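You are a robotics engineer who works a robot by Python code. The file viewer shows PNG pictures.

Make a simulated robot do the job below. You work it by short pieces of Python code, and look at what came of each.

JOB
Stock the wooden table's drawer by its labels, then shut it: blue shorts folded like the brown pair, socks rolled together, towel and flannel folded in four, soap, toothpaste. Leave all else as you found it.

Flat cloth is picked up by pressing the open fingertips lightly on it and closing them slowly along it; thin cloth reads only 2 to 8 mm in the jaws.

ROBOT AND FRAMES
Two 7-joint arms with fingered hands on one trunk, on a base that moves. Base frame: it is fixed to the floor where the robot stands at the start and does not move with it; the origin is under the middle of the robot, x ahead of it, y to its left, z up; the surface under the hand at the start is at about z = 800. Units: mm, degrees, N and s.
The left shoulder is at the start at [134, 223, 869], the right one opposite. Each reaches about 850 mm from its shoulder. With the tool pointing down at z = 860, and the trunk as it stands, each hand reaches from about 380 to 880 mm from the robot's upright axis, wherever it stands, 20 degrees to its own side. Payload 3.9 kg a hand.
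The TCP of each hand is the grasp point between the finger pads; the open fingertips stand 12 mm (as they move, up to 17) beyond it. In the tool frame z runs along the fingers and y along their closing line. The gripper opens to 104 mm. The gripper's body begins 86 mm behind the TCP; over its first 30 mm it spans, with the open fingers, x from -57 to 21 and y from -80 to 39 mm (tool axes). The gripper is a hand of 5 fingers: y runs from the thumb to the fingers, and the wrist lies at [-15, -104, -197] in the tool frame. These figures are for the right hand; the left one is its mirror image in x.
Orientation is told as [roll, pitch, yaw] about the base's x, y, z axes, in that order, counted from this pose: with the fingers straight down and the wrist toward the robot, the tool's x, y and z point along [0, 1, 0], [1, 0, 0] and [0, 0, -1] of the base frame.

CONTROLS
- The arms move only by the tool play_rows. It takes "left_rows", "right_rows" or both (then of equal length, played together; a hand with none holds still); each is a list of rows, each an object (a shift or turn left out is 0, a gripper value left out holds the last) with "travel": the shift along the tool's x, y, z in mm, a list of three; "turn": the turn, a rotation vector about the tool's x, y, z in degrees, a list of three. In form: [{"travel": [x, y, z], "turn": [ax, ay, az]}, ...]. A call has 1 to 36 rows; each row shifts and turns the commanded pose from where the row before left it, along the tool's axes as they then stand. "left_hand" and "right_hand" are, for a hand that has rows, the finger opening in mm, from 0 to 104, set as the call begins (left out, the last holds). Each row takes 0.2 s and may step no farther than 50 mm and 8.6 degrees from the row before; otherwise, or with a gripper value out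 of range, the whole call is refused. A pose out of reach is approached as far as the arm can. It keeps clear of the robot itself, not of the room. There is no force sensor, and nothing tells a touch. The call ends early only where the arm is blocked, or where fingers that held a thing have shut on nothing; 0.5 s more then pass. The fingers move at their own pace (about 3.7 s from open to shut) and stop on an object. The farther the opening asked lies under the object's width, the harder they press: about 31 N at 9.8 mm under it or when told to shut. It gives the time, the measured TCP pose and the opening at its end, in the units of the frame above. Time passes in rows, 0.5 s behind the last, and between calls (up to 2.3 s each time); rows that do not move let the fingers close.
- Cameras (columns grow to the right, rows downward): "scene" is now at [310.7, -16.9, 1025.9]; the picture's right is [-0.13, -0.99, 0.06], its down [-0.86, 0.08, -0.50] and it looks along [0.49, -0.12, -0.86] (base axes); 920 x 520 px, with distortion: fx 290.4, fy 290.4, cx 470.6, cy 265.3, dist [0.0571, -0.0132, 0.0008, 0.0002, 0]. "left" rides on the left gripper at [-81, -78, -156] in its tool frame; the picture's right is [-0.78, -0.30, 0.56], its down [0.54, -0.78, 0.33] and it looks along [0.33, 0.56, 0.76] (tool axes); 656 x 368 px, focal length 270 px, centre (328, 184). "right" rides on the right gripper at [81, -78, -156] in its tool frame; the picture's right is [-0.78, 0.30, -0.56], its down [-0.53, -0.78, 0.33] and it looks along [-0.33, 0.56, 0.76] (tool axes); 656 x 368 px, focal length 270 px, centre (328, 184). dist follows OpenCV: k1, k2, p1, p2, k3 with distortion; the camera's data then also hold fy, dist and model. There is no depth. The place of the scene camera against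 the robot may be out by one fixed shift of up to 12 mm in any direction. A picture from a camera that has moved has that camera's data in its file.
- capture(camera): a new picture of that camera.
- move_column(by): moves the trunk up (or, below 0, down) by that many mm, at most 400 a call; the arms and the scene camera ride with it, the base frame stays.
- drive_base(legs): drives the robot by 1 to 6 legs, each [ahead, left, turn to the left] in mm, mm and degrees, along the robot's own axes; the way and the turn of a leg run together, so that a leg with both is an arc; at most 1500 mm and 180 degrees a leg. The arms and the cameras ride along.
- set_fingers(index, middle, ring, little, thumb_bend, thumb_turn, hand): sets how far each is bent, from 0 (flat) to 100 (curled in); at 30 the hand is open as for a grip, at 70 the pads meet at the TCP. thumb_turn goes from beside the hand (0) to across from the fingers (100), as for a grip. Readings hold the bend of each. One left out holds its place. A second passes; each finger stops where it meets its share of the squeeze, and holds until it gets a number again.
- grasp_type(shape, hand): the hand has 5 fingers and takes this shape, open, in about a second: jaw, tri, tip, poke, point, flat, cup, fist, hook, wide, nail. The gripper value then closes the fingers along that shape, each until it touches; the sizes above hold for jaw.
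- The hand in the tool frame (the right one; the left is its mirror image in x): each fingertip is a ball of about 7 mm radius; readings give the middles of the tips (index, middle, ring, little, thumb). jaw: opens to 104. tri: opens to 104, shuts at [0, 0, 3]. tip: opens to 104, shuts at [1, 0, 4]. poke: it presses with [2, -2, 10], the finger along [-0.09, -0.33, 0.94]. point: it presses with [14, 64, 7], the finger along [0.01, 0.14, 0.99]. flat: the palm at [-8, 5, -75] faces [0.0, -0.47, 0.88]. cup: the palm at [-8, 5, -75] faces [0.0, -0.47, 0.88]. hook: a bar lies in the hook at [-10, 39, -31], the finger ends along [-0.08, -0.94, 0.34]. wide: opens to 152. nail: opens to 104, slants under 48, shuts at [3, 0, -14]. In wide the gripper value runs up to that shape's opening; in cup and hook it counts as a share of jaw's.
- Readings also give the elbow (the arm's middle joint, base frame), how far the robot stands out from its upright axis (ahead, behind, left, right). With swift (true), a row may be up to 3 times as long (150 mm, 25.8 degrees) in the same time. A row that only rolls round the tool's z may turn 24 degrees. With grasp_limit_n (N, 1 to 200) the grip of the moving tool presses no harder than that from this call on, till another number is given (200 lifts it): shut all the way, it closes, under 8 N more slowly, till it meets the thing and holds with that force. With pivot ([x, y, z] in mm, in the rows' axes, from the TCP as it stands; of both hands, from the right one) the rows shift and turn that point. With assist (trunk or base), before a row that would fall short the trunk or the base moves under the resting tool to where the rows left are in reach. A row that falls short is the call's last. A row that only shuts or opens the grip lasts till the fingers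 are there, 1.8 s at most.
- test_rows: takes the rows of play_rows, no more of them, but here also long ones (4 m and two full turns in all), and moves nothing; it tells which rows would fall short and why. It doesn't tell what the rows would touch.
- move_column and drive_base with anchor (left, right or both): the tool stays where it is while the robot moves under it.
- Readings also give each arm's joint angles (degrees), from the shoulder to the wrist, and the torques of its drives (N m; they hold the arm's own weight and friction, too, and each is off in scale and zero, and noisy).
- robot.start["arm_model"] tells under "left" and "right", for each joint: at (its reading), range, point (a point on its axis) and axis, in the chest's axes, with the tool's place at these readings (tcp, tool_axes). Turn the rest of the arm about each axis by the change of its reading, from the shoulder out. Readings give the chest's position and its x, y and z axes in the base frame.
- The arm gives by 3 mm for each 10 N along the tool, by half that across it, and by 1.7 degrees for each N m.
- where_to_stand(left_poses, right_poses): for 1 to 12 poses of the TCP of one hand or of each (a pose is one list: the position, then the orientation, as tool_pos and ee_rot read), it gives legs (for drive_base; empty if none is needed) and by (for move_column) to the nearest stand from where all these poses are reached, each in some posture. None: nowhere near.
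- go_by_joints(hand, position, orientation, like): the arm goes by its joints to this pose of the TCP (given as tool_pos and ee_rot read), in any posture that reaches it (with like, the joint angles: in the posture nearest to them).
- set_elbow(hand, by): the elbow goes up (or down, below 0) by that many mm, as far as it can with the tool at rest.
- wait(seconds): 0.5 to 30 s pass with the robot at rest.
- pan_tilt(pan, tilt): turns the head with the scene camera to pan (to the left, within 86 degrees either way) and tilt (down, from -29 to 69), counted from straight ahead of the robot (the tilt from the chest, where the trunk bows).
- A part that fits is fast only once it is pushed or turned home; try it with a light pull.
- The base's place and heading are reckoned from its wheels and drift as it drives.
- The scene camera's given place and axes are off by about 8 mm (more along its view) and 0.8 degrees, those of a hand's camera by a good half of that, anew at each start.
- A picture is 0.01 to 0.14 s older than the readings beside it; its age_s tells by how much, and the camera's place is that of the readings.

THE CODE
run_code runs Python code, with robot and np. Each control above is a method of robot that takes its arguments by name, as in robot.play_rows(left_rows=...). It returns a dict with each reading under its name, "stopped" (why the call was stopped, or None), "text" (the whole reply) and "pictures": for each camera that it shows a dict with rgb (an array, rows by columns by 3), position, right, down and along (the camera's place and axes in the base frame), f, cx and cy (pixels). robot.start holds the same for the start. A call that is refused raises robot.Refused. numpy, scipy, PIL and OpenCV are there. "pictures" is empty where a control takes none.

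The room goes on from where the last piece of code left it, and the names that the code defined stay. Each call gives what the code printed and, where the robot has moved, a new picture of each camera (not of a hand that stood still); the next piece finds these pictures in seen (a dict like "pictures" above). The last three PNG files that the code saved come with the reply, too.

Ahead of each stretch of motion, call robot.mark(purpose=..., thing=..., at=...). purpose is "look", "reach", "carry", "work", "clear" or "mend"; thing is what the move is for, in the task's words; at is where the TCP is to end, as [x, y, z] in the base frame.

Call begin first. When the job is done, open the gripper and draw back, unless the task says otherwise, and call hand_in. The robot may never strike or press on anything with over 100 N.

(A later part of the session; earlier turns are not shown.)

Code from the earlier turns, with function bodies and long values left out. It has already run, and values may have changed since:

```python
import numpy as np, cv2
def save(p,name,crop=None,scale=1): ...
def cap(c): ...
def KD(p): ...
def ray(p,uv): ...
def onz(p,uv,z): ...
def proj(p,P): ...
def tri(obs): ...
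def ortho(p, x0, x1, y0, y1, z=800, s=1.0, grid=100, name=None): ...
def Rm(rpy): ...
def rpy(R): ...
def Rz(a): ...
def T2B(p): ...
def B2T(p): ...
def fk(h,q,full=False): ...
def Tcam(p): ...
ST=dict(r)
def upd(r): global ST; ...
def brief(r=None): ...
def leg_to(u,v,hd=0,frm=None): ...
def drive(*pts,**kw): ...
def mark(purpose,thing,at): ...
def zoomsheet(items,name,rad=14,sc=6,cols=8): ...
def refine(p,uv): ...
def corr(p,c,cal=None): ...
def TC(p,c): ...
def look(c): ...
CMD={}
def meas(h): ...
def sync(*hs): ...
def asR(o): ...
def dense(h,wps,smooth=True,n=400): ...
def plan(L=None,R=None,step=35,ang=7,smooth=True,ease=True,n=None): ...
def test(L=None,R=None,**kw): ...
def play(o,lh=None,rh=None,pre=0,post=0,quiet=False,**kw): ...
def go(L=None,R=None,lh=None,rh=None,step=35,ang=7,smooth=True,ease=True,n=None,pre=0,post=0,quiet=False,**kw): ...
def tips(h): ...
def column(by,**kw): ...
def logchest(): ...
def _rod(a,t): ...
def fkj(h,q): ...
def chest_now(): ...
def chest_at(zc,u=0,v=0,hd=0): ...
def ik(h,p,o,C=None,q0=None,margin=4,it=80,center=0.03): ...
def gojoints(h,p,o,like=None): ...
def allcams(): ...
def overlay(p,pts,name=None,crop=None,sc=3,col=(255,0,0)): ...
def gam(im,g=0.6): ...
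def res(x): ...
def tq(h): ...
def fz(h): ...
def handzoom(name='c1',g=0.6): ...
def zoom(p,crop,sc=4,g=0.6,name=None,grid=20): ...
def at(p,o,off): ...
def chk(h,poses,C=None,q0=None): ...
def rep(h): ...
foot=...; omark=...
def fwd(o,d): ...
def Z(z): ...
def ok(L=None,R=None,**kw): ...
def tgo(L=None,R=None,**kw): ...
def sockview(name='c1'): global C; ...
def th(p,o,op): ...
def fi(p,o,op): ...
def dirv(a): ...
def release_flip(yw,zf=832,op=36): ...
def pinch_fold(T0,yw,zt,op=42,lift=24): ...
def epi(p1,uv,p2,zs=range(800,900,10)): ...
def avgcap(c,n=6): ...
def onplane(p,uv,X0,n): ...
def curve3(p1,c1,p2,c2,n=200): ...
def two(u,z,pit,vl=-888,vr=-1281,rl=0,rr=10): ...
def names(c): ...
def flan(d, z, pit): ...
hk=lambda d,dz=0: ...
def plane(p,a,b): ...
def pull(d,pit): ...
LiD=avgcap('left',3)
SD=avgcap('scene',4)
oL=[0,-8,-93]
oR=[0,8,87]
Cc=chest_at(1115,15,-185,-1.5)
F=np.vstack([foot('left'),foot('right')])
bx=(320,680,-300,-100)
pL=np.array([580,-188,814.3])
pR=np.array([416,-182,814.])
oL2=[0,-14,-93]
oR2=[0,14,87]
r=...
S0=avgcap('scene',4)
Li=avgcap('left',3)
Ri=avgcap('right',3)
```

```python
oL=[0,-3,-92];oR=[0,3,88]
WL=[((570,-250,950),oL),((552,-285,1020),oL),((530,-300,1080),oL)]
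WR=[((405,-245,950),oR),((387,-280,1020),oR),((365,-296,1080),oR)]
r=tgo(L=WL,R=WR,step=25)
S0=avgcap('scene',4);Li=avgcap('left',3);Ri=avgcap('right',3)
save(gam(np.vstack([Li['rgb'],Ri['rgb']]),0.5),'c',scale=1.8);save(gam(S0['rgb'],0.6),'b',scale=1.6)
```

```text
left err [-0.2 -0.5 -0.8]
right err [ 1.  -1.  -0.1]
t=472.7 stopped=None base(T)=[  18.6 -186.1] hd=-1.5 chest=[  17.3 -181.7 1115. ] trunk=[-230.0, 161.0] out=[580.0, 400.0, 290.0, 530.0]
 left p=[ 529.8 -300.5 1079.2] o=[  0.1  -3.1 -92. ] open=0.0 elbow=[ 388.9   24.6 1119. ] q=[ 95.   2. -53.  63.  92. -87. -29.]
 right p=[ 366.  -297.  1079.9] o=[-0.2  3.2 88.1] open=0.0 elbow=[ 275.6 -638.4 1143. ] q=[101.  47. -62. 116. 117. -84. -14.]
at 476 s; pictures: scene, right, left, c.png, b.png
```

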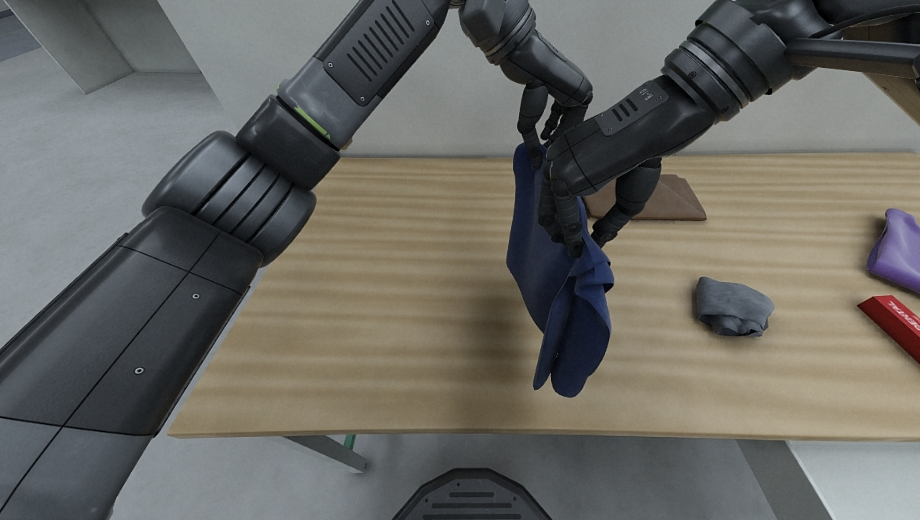

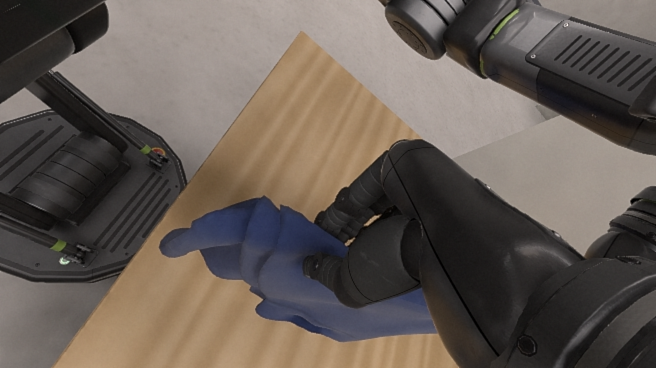

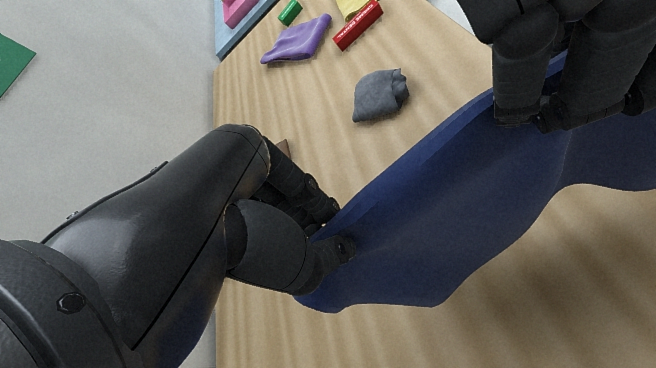

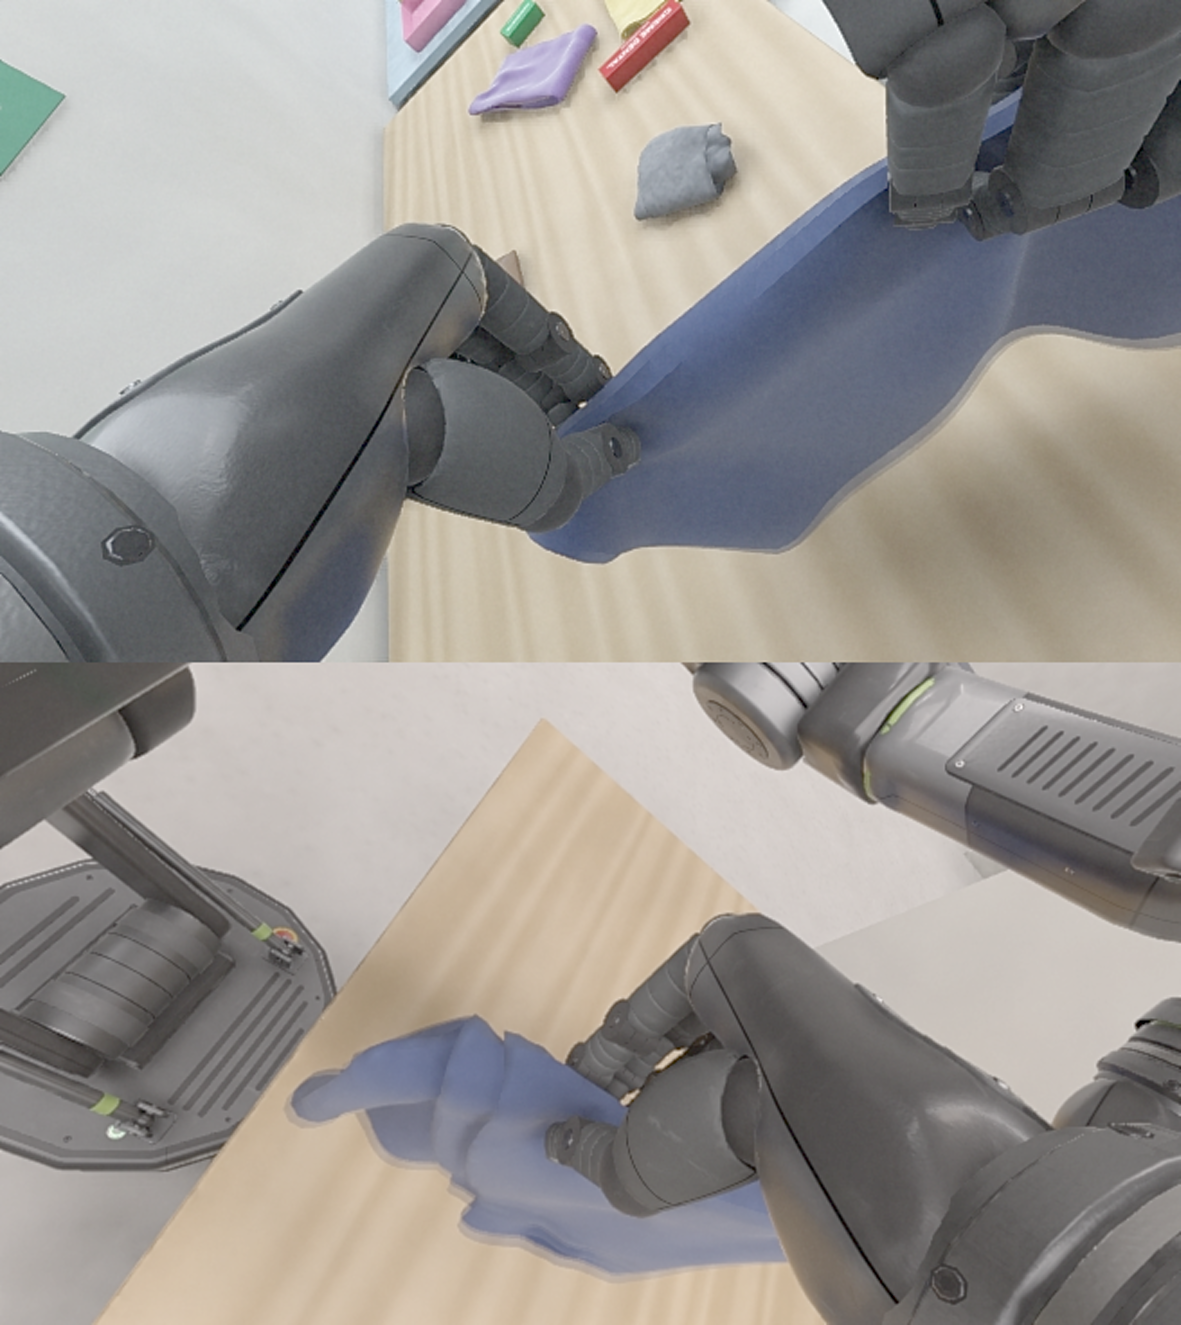

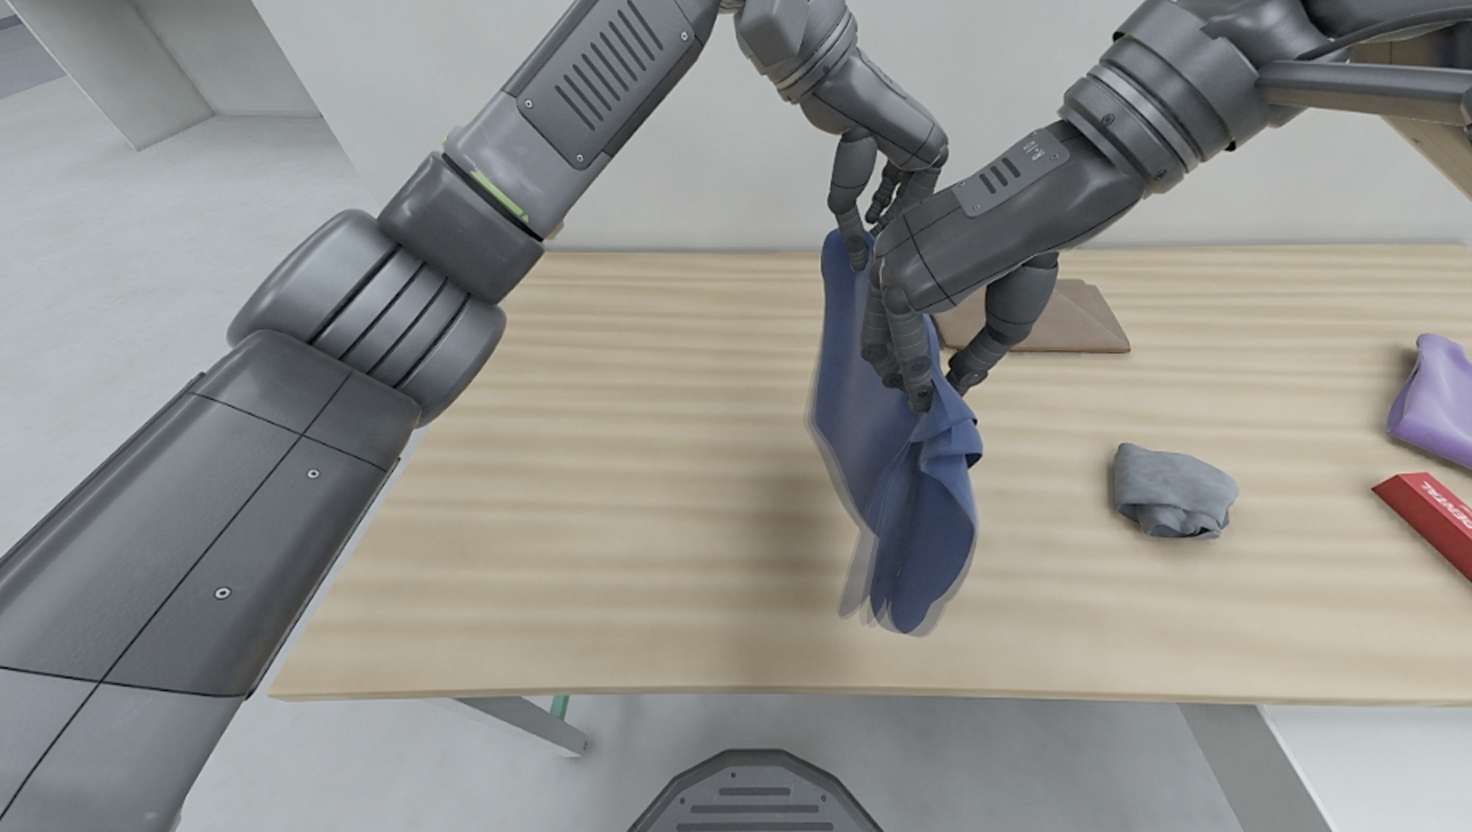

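```python
r=drive((-340,-340,-1.5),(-352,-862,-1.5));print(r['stopped']);sync();brief()
S0=avgcap('scene',3);Li=avgcap('left',2);Ri=avgcap('right',2)
save(gam(S0['rgb'],0.65),'b',scale=1.6)
save(np.hstack([omark(p_,(-250,350,-1120,-620),np.vstack([foot('left'),foot('right')]),z=664,s=1.2,g=0.7) for p_ in (S0,Li)]),'a')
```

```text
None
t=482.7 stopped=None base(T)=[-350.4 -845.7] hd=-1.6 chest=[-349.6 -846.4 1115. ] trunk=[-231.0, 161.0] out=[580.0, 400.0, 290.0, 530.0]
 left p=[ 162.7 -965.  1079.2] o=[  0.   -2.9 -92. ] open=0.0 elbow=[  22.2 -639.4 1120. ] q=[ 95.   1. -53.  63.  92. -87. -29.]
 right p=[  -1.2 -961.5 1079.5] o=[-0.2  3.1 88.2] open=0.0 elbow=[  -91.1 -1302.5  1143. ] q=[101.  47. -62. 116. 117. -84. -14.]
at 485 s; pictures: scene, right, left, b.png, a.png
```

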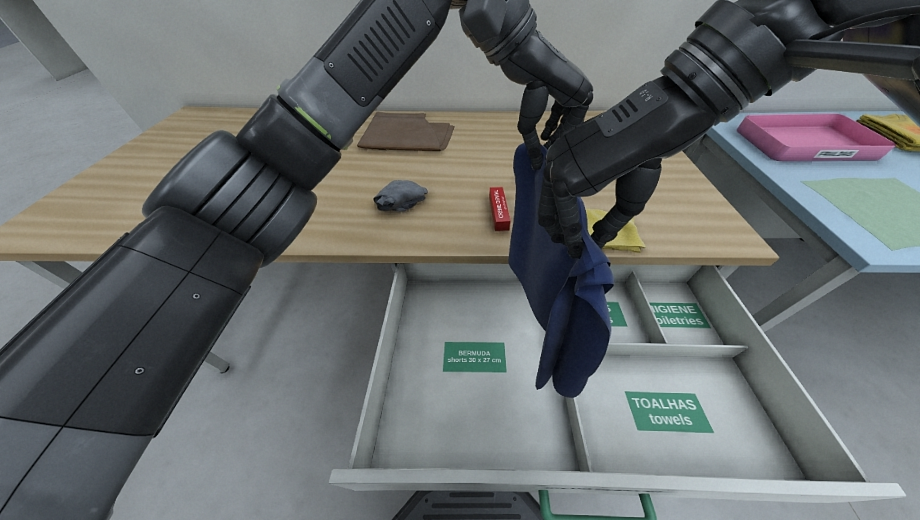

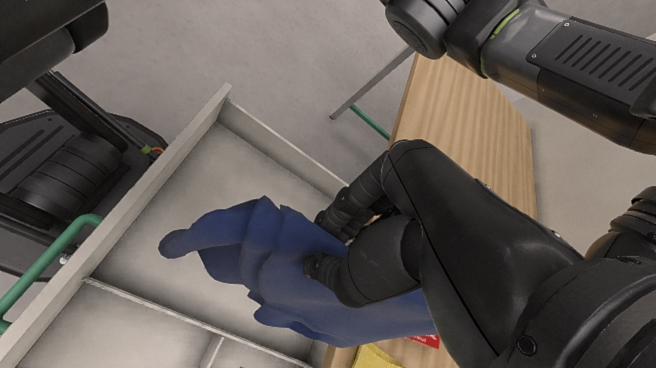

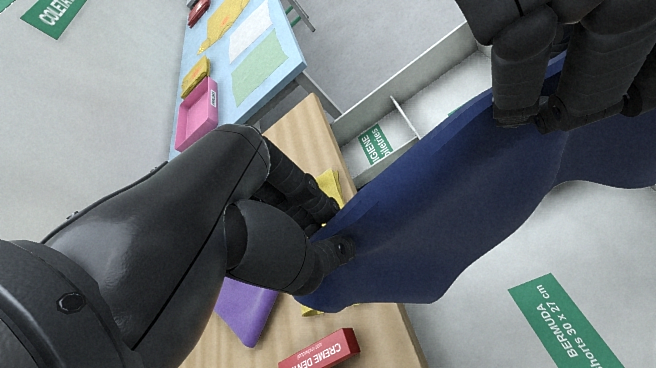

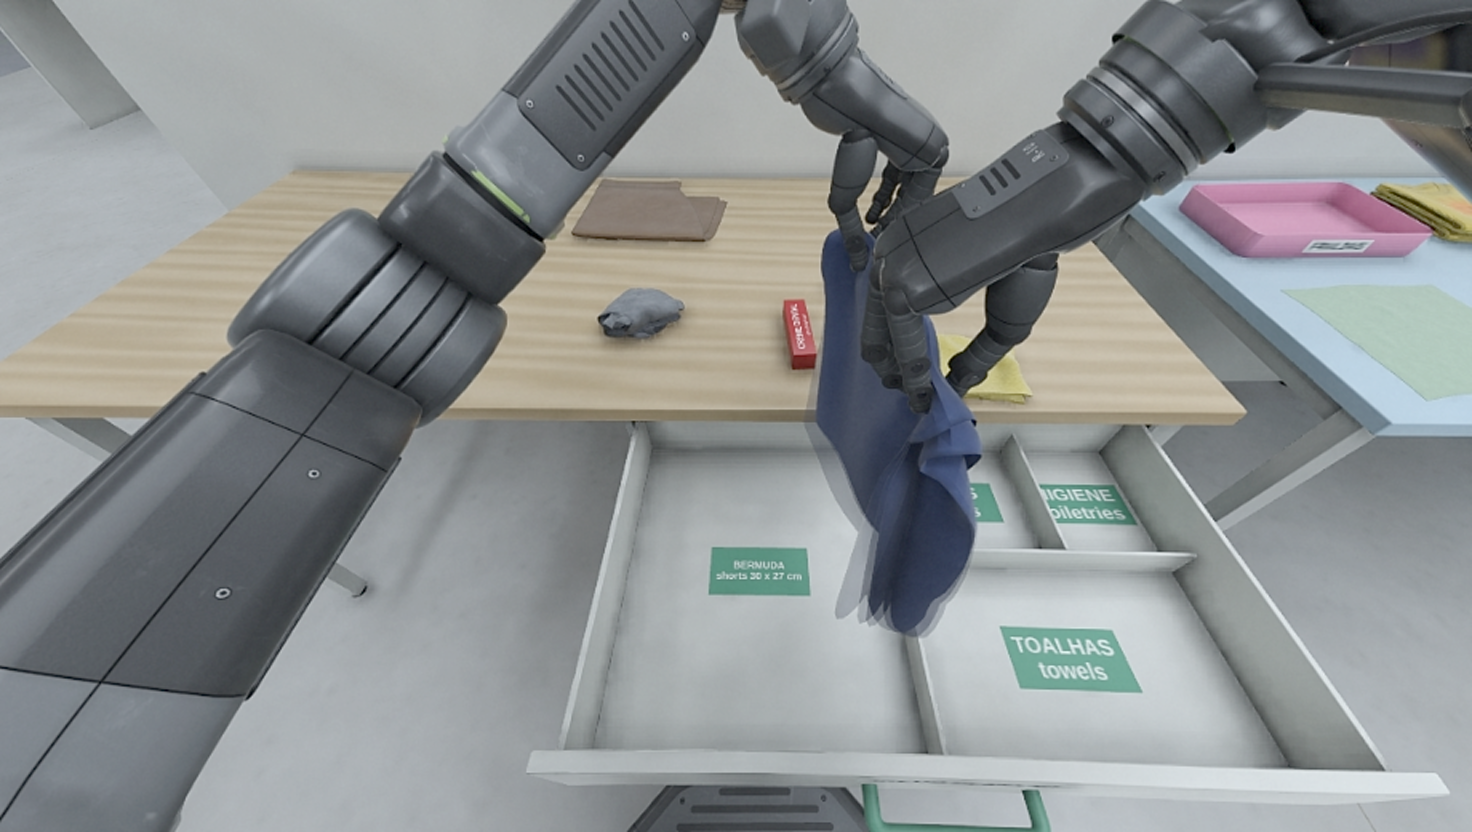

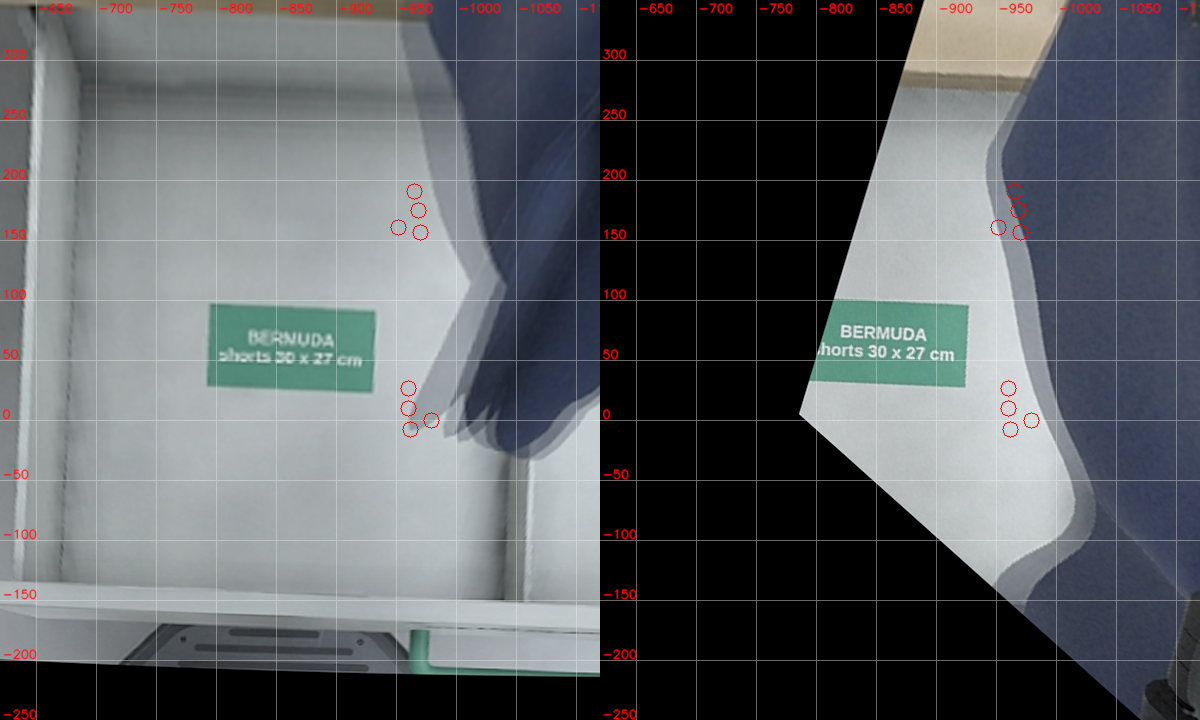

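```python
def sh(v,z,pit):
    du=(v+865)*0.026
    return ((154+du,v-2,z),[0,-pit*0.5,-92]),((-10+du,v+2,z),[0,pit,88])
P1=[sh(-985,1010,4),sh(-995,935,4)]
r=tgo(L=[p[0] for p in P1],R=[p[1] for p in P1],step=22,quiet=True)
S0=avgcap('scene',1);Ri=avgcap('right',1)
save(gam(S0['rgb'],0.6),'a',scale=1.6);save(gam(Ri['rgb'],0.6),'c',scale=1.6)
P2=[sh(-985,895,5),sh(-955,858,7),sh(-888,800,9),sh(-825,742,11),sh(-778,694,12)]
print(ok(L=[p[0] for p in P2],R=[p[1] for p in P2]))
```

```text
True
at 492 s; pictures: scene, right, left, a.png, c.png
```

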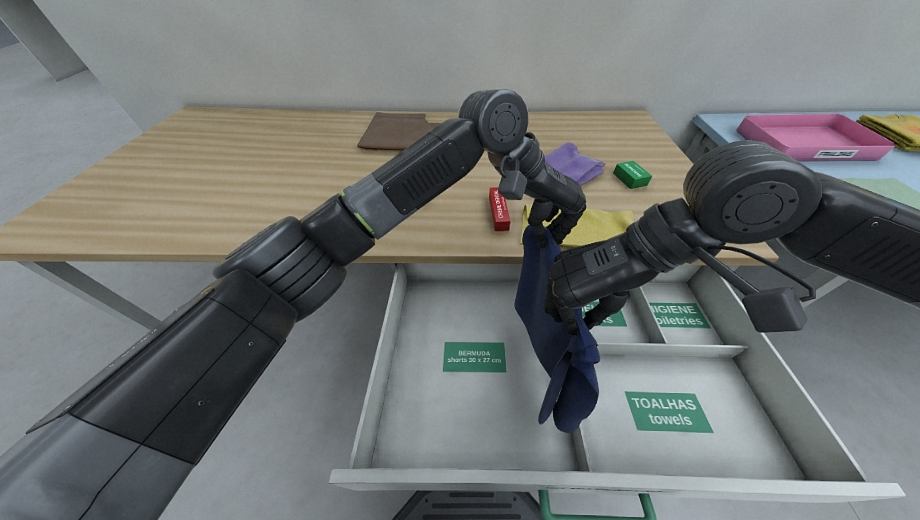

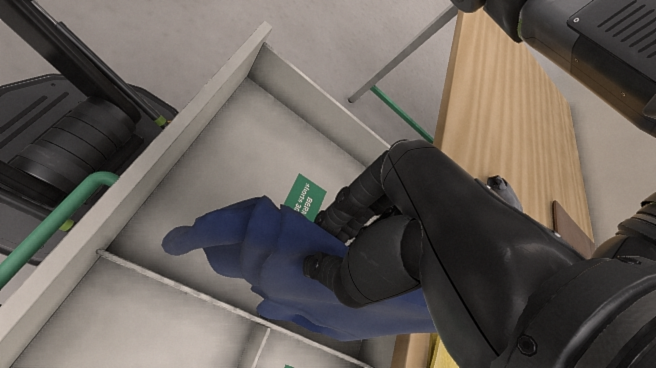

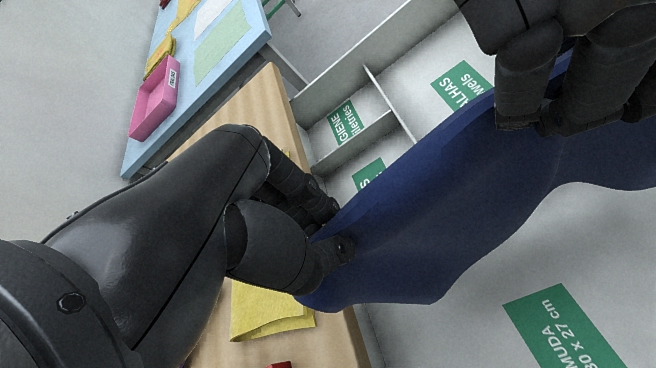

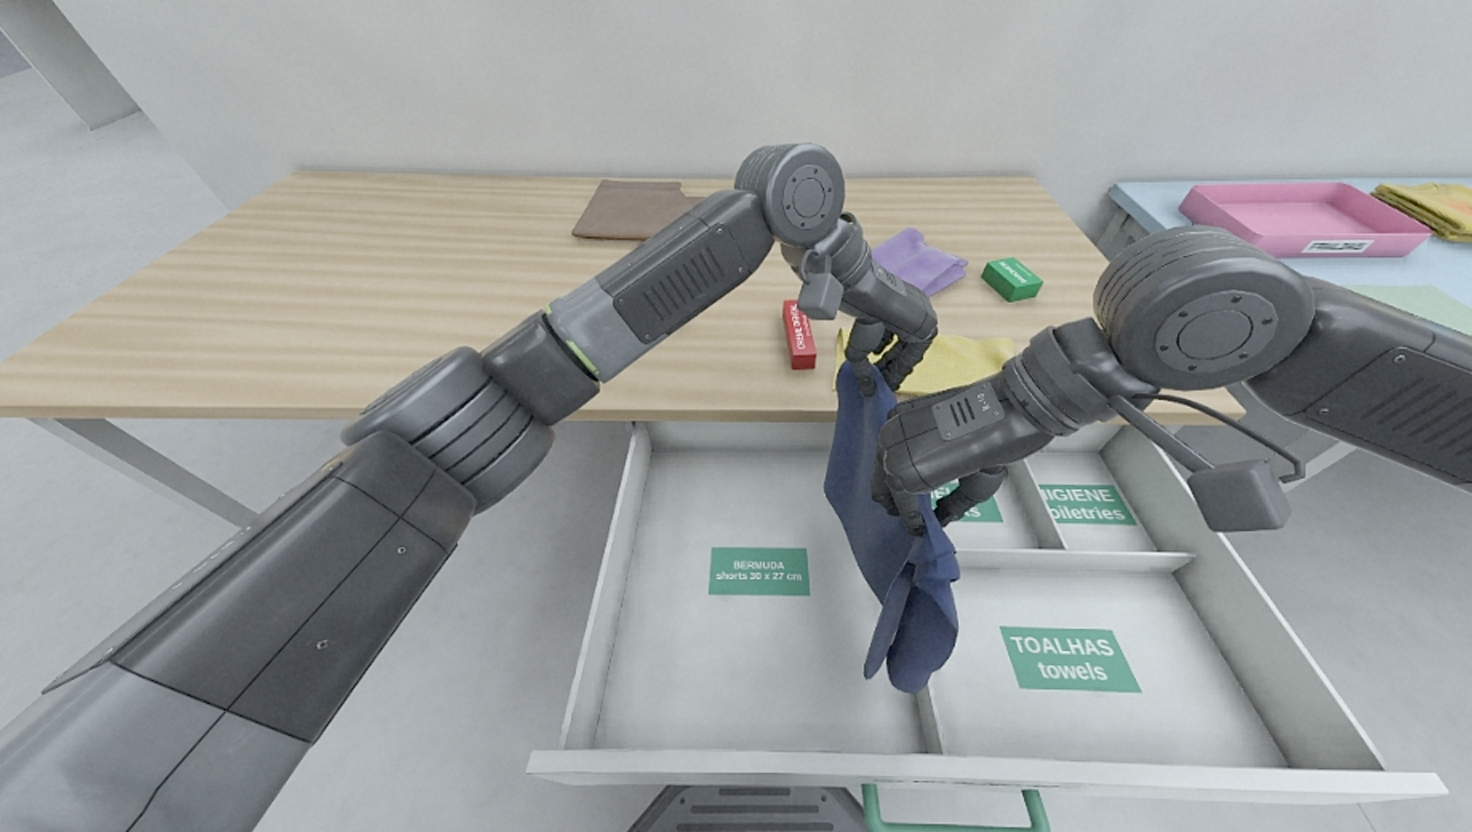

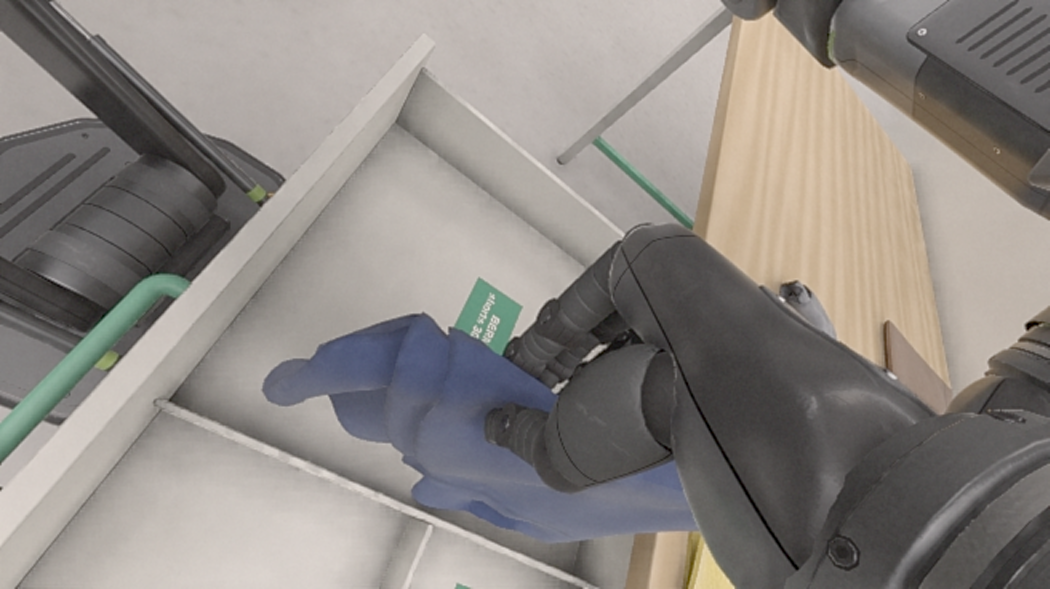

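```python
P2=[sh(-988,900,5),sh(-955,862,7),sh(-888,803,9),sh(-825,745,11),sh(-778,696,12)]
r=tgo(L=[p[0] for p in P2],R=[p[1] for p in P2],step=22)
S0=avgcap('scene',3);Ri=avgcap('right',2);Li=avgcap('left',2)
zoom(S0,(340,250,640,490),sc=4,g=0.5,name='a');save(gam(np.vstack([Li['rgb'],Ri['rgb']]),0.5),'c',scale=1.8)
```

```text
left err [-0.4  1.9 -0.2]
right err [ 0.3  1.7 -0.7]
t=495.5 stopped=None base(T)=[-350.3 -845.8] hd=-1.6 chest=[-350.  -843.4 1115.3] trunk=[-231.0, 161.0] out=[570.0, 400.0, 440.0, 330.0]
 left p=[ 155.8 -778.1  695.8] o=[ -0.1  -6.2 -91.8] open=0.0 elbow=[ -78.1 -489.4  916. ] q=[ 52.  28. -58.  72.  91. -64. -66.]
 right p=[  -7.4 -774.3  695.3] o=[ 0.1 12.3 87.9] open=0.0 elbow=[  -44.5 -1132.7   943. ] q=[ 64.  14. -91.  98.  60. -61.  -4.]
at 496 s; pictures: scene, right, left, a.png, c.png
```

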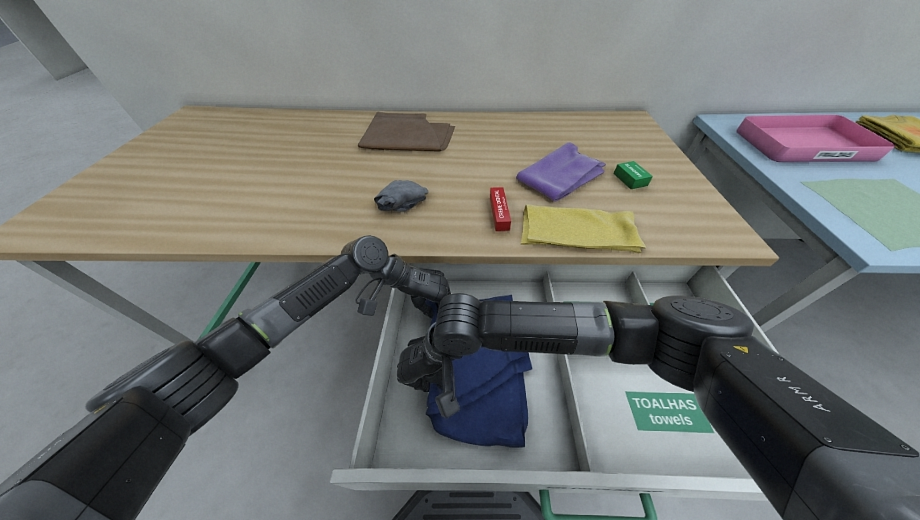

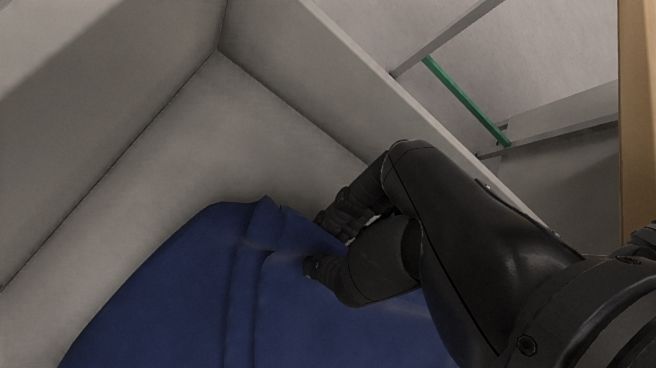

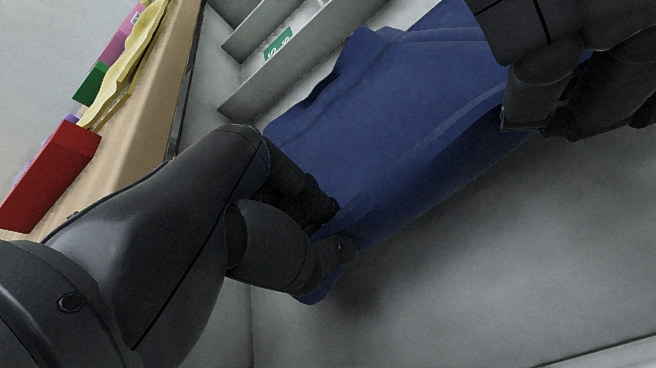

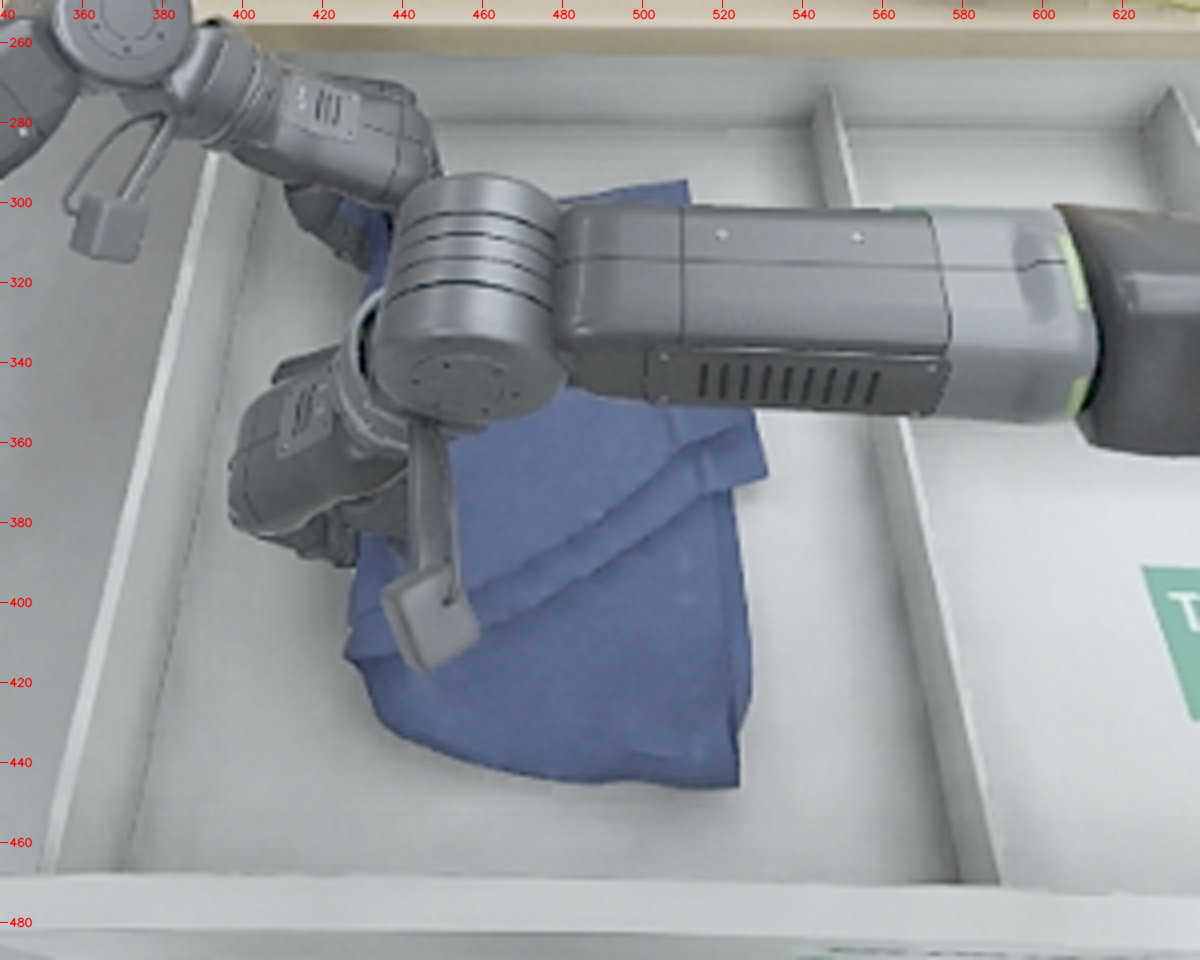

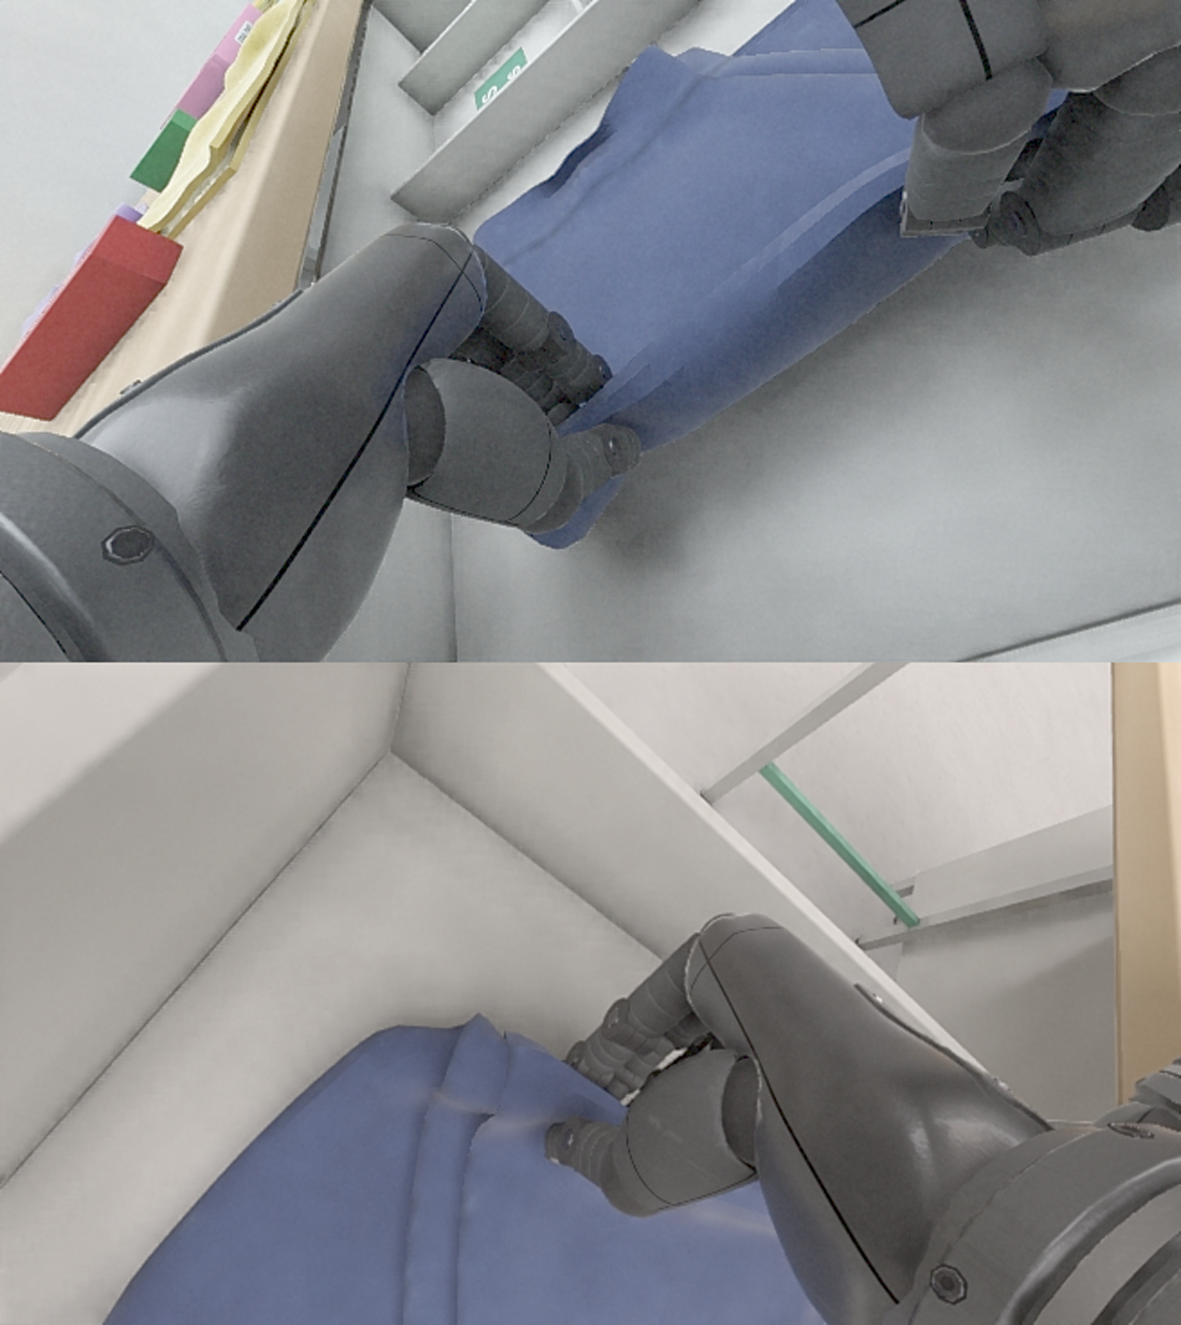

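```python
a,b=sh(-771,683,12)
r=tgo(L=[a],R=[b],n=3,quiet=True)
mark('clear','blue shorts',(160,-765,860))
a,b=sh(-761,684,10)
r=tgo(L=[a],R=[b],lh=44,rh=44,n=7,ease=False,quiet=True)
a,b=sh(-757,720,8)
r=tgo(L=[a,((150,-745,800),[0,-6,-88]),((160,-725,885),[0,-10,-72])],R=[b,((-10,-790,805),[0,2,80]),((0,-960,890),[0,-8,55])],step=32,ang=8)
S0=avgcap('scene',4);Ri=avgcap('right',2);Li=avgcap('left',2)
zoom(S0,(340,250,640,490),sc=4,g=0.5,name='a');save(gam(np.vstack([Li['rgb'],Ri['rgb']]),0.5),'c',scale=1.8)
```

```text
left err [0.2 0.5 0.1]
right err [ 1.3 -0.   0.2]
t=502.2 stopped=None base(T)=[-350.3 -845.8] hd=-1.6 chest=[-350.7 -844.4 1115.2] trunk=[-231.0, 161.0] out=[570.0, 400.0, 530.0, 570.0]
 left p=[ 160.2 -724.5  885.1] o=[ -0.1 -10.1 -71.8] open=44.8 elbow=[ -96.8 -405.6  982. ] q=[ 60.  45. -48.  99.  90. -66. -31.]
 right p=[   1.3 -960.   890.2] o=[-0.2 -7.9 55.2] open=44.5 elbow=[ -175.7 -1353.9  1034. ] q=[ 65.  62. -66. 139.  64. -55.  20.]
at 502 s; pictures: scene, right, left, a.png, c.png
```

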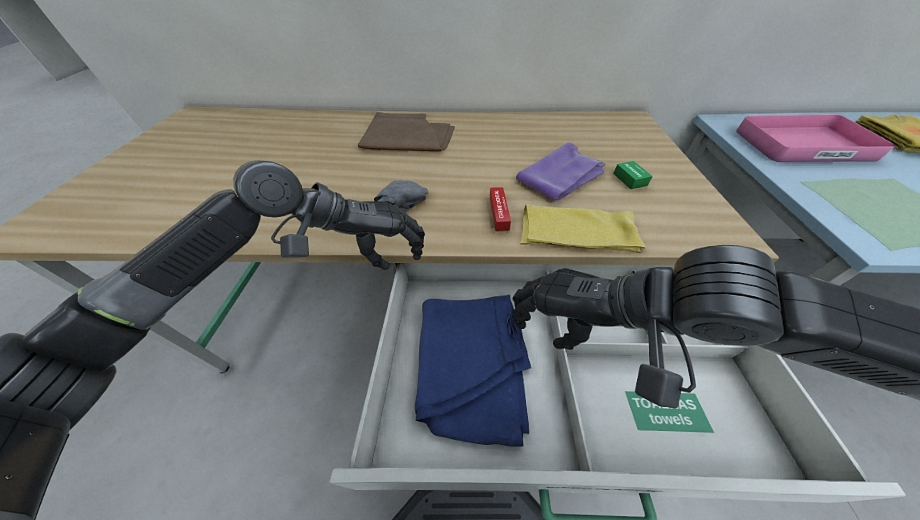

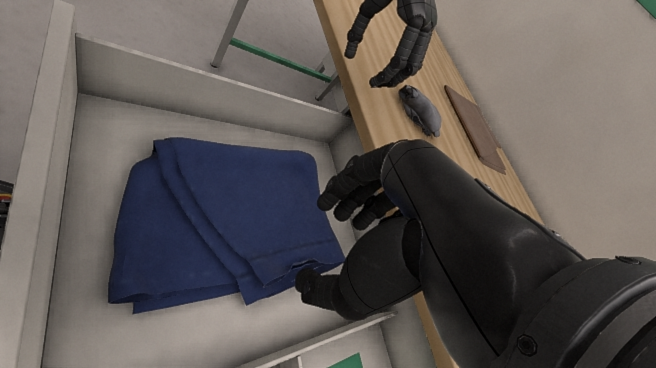

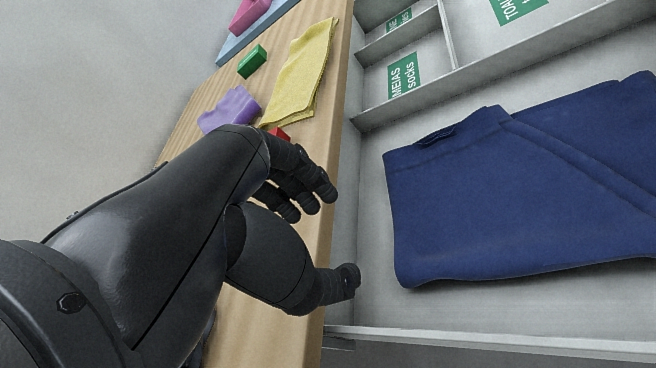

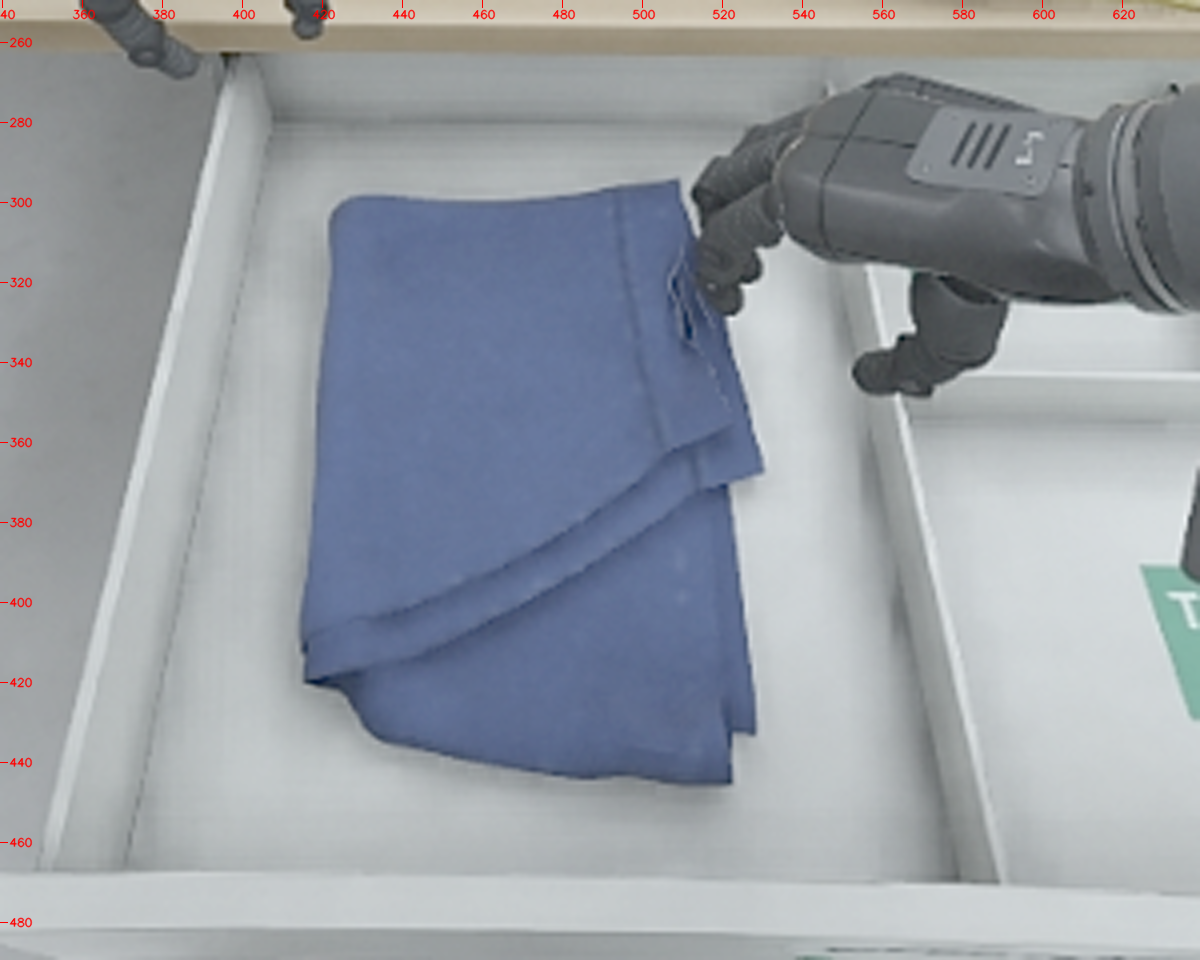

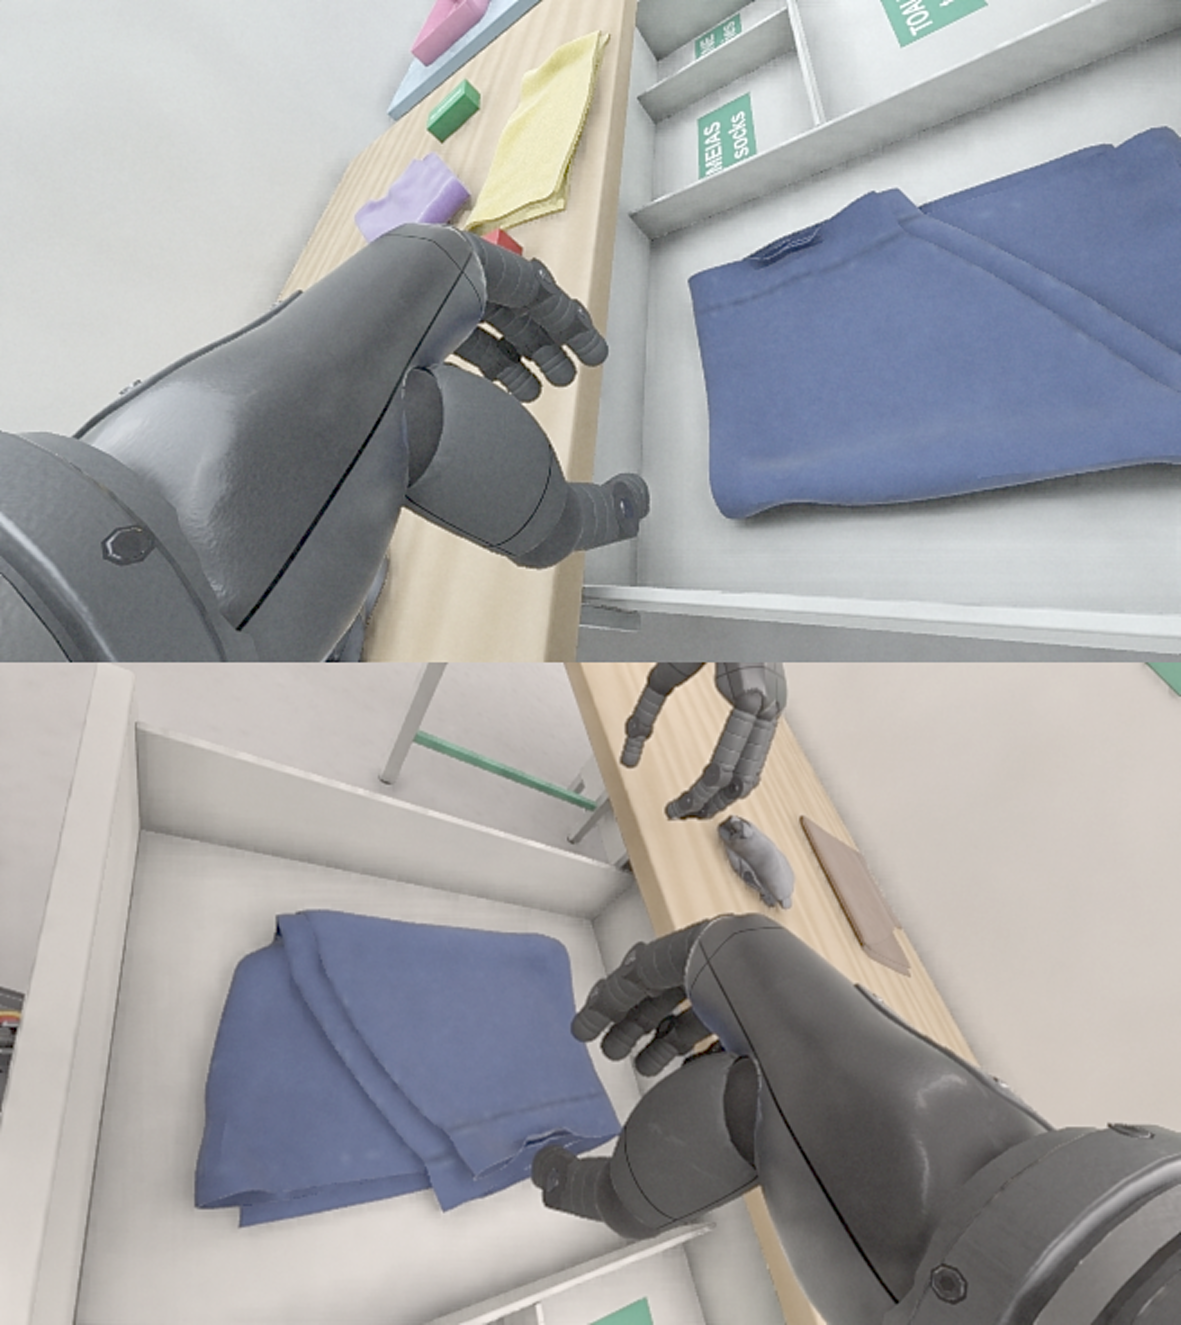

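```python
pts={'waist far':[(S0,(509,294.7)),(Li,(382.5,154)),(Ri,(344,263))],'waist near':[(S0,(530,367.3)),(Ri,(246,305))],
'hem up':[(S0,(522,445)),(Ri,(108.5,302))],'hem low':[(S0,(528,433)),(Ri,(133.5,313))],
'fold near':[(S0,(415.5,420)),(Ri,(155,148))],'fold near2':[(S0,(415,410)),(Ri,(154,140.5))],'fold far':[(S0,(423.5,300)),(Li,(402,286)),(Ri,(311,153))]}
for k,v in pts.items(): print(k,tri(v))
zoom(S0,(360,165,445,225),sc=12,g=0.55,name='a',grid=10)
zoom(Ri,(385,75,460,145),sc=12,g=0.55,name='b',grid=10)
```

```text
waist far (array([ 216.3, -962.8,  672.5]), [4.4, 1.9, 3.6])
waist near (array([  39.2, -987.6,  644.3]), [0.5, 0.5])
hem up (array([-110.4, -945.6,  654.1]), [0.7, 0.7])
hem low (array([ -88.5, -962. ,  642.1]), [0.1, 0.1])
fold near (array([ -57.1, -737.9,  638.6]), [1.1, 1.1])
fold near2 (array([ -54.7, -741.7,  668.5]), [7.1, 7.1])
fold far (array([ 206.7, -737.4,  673.4]), [1.3, 7.4, 6.1])
at 502 s; pictures: a.png, b.png
```

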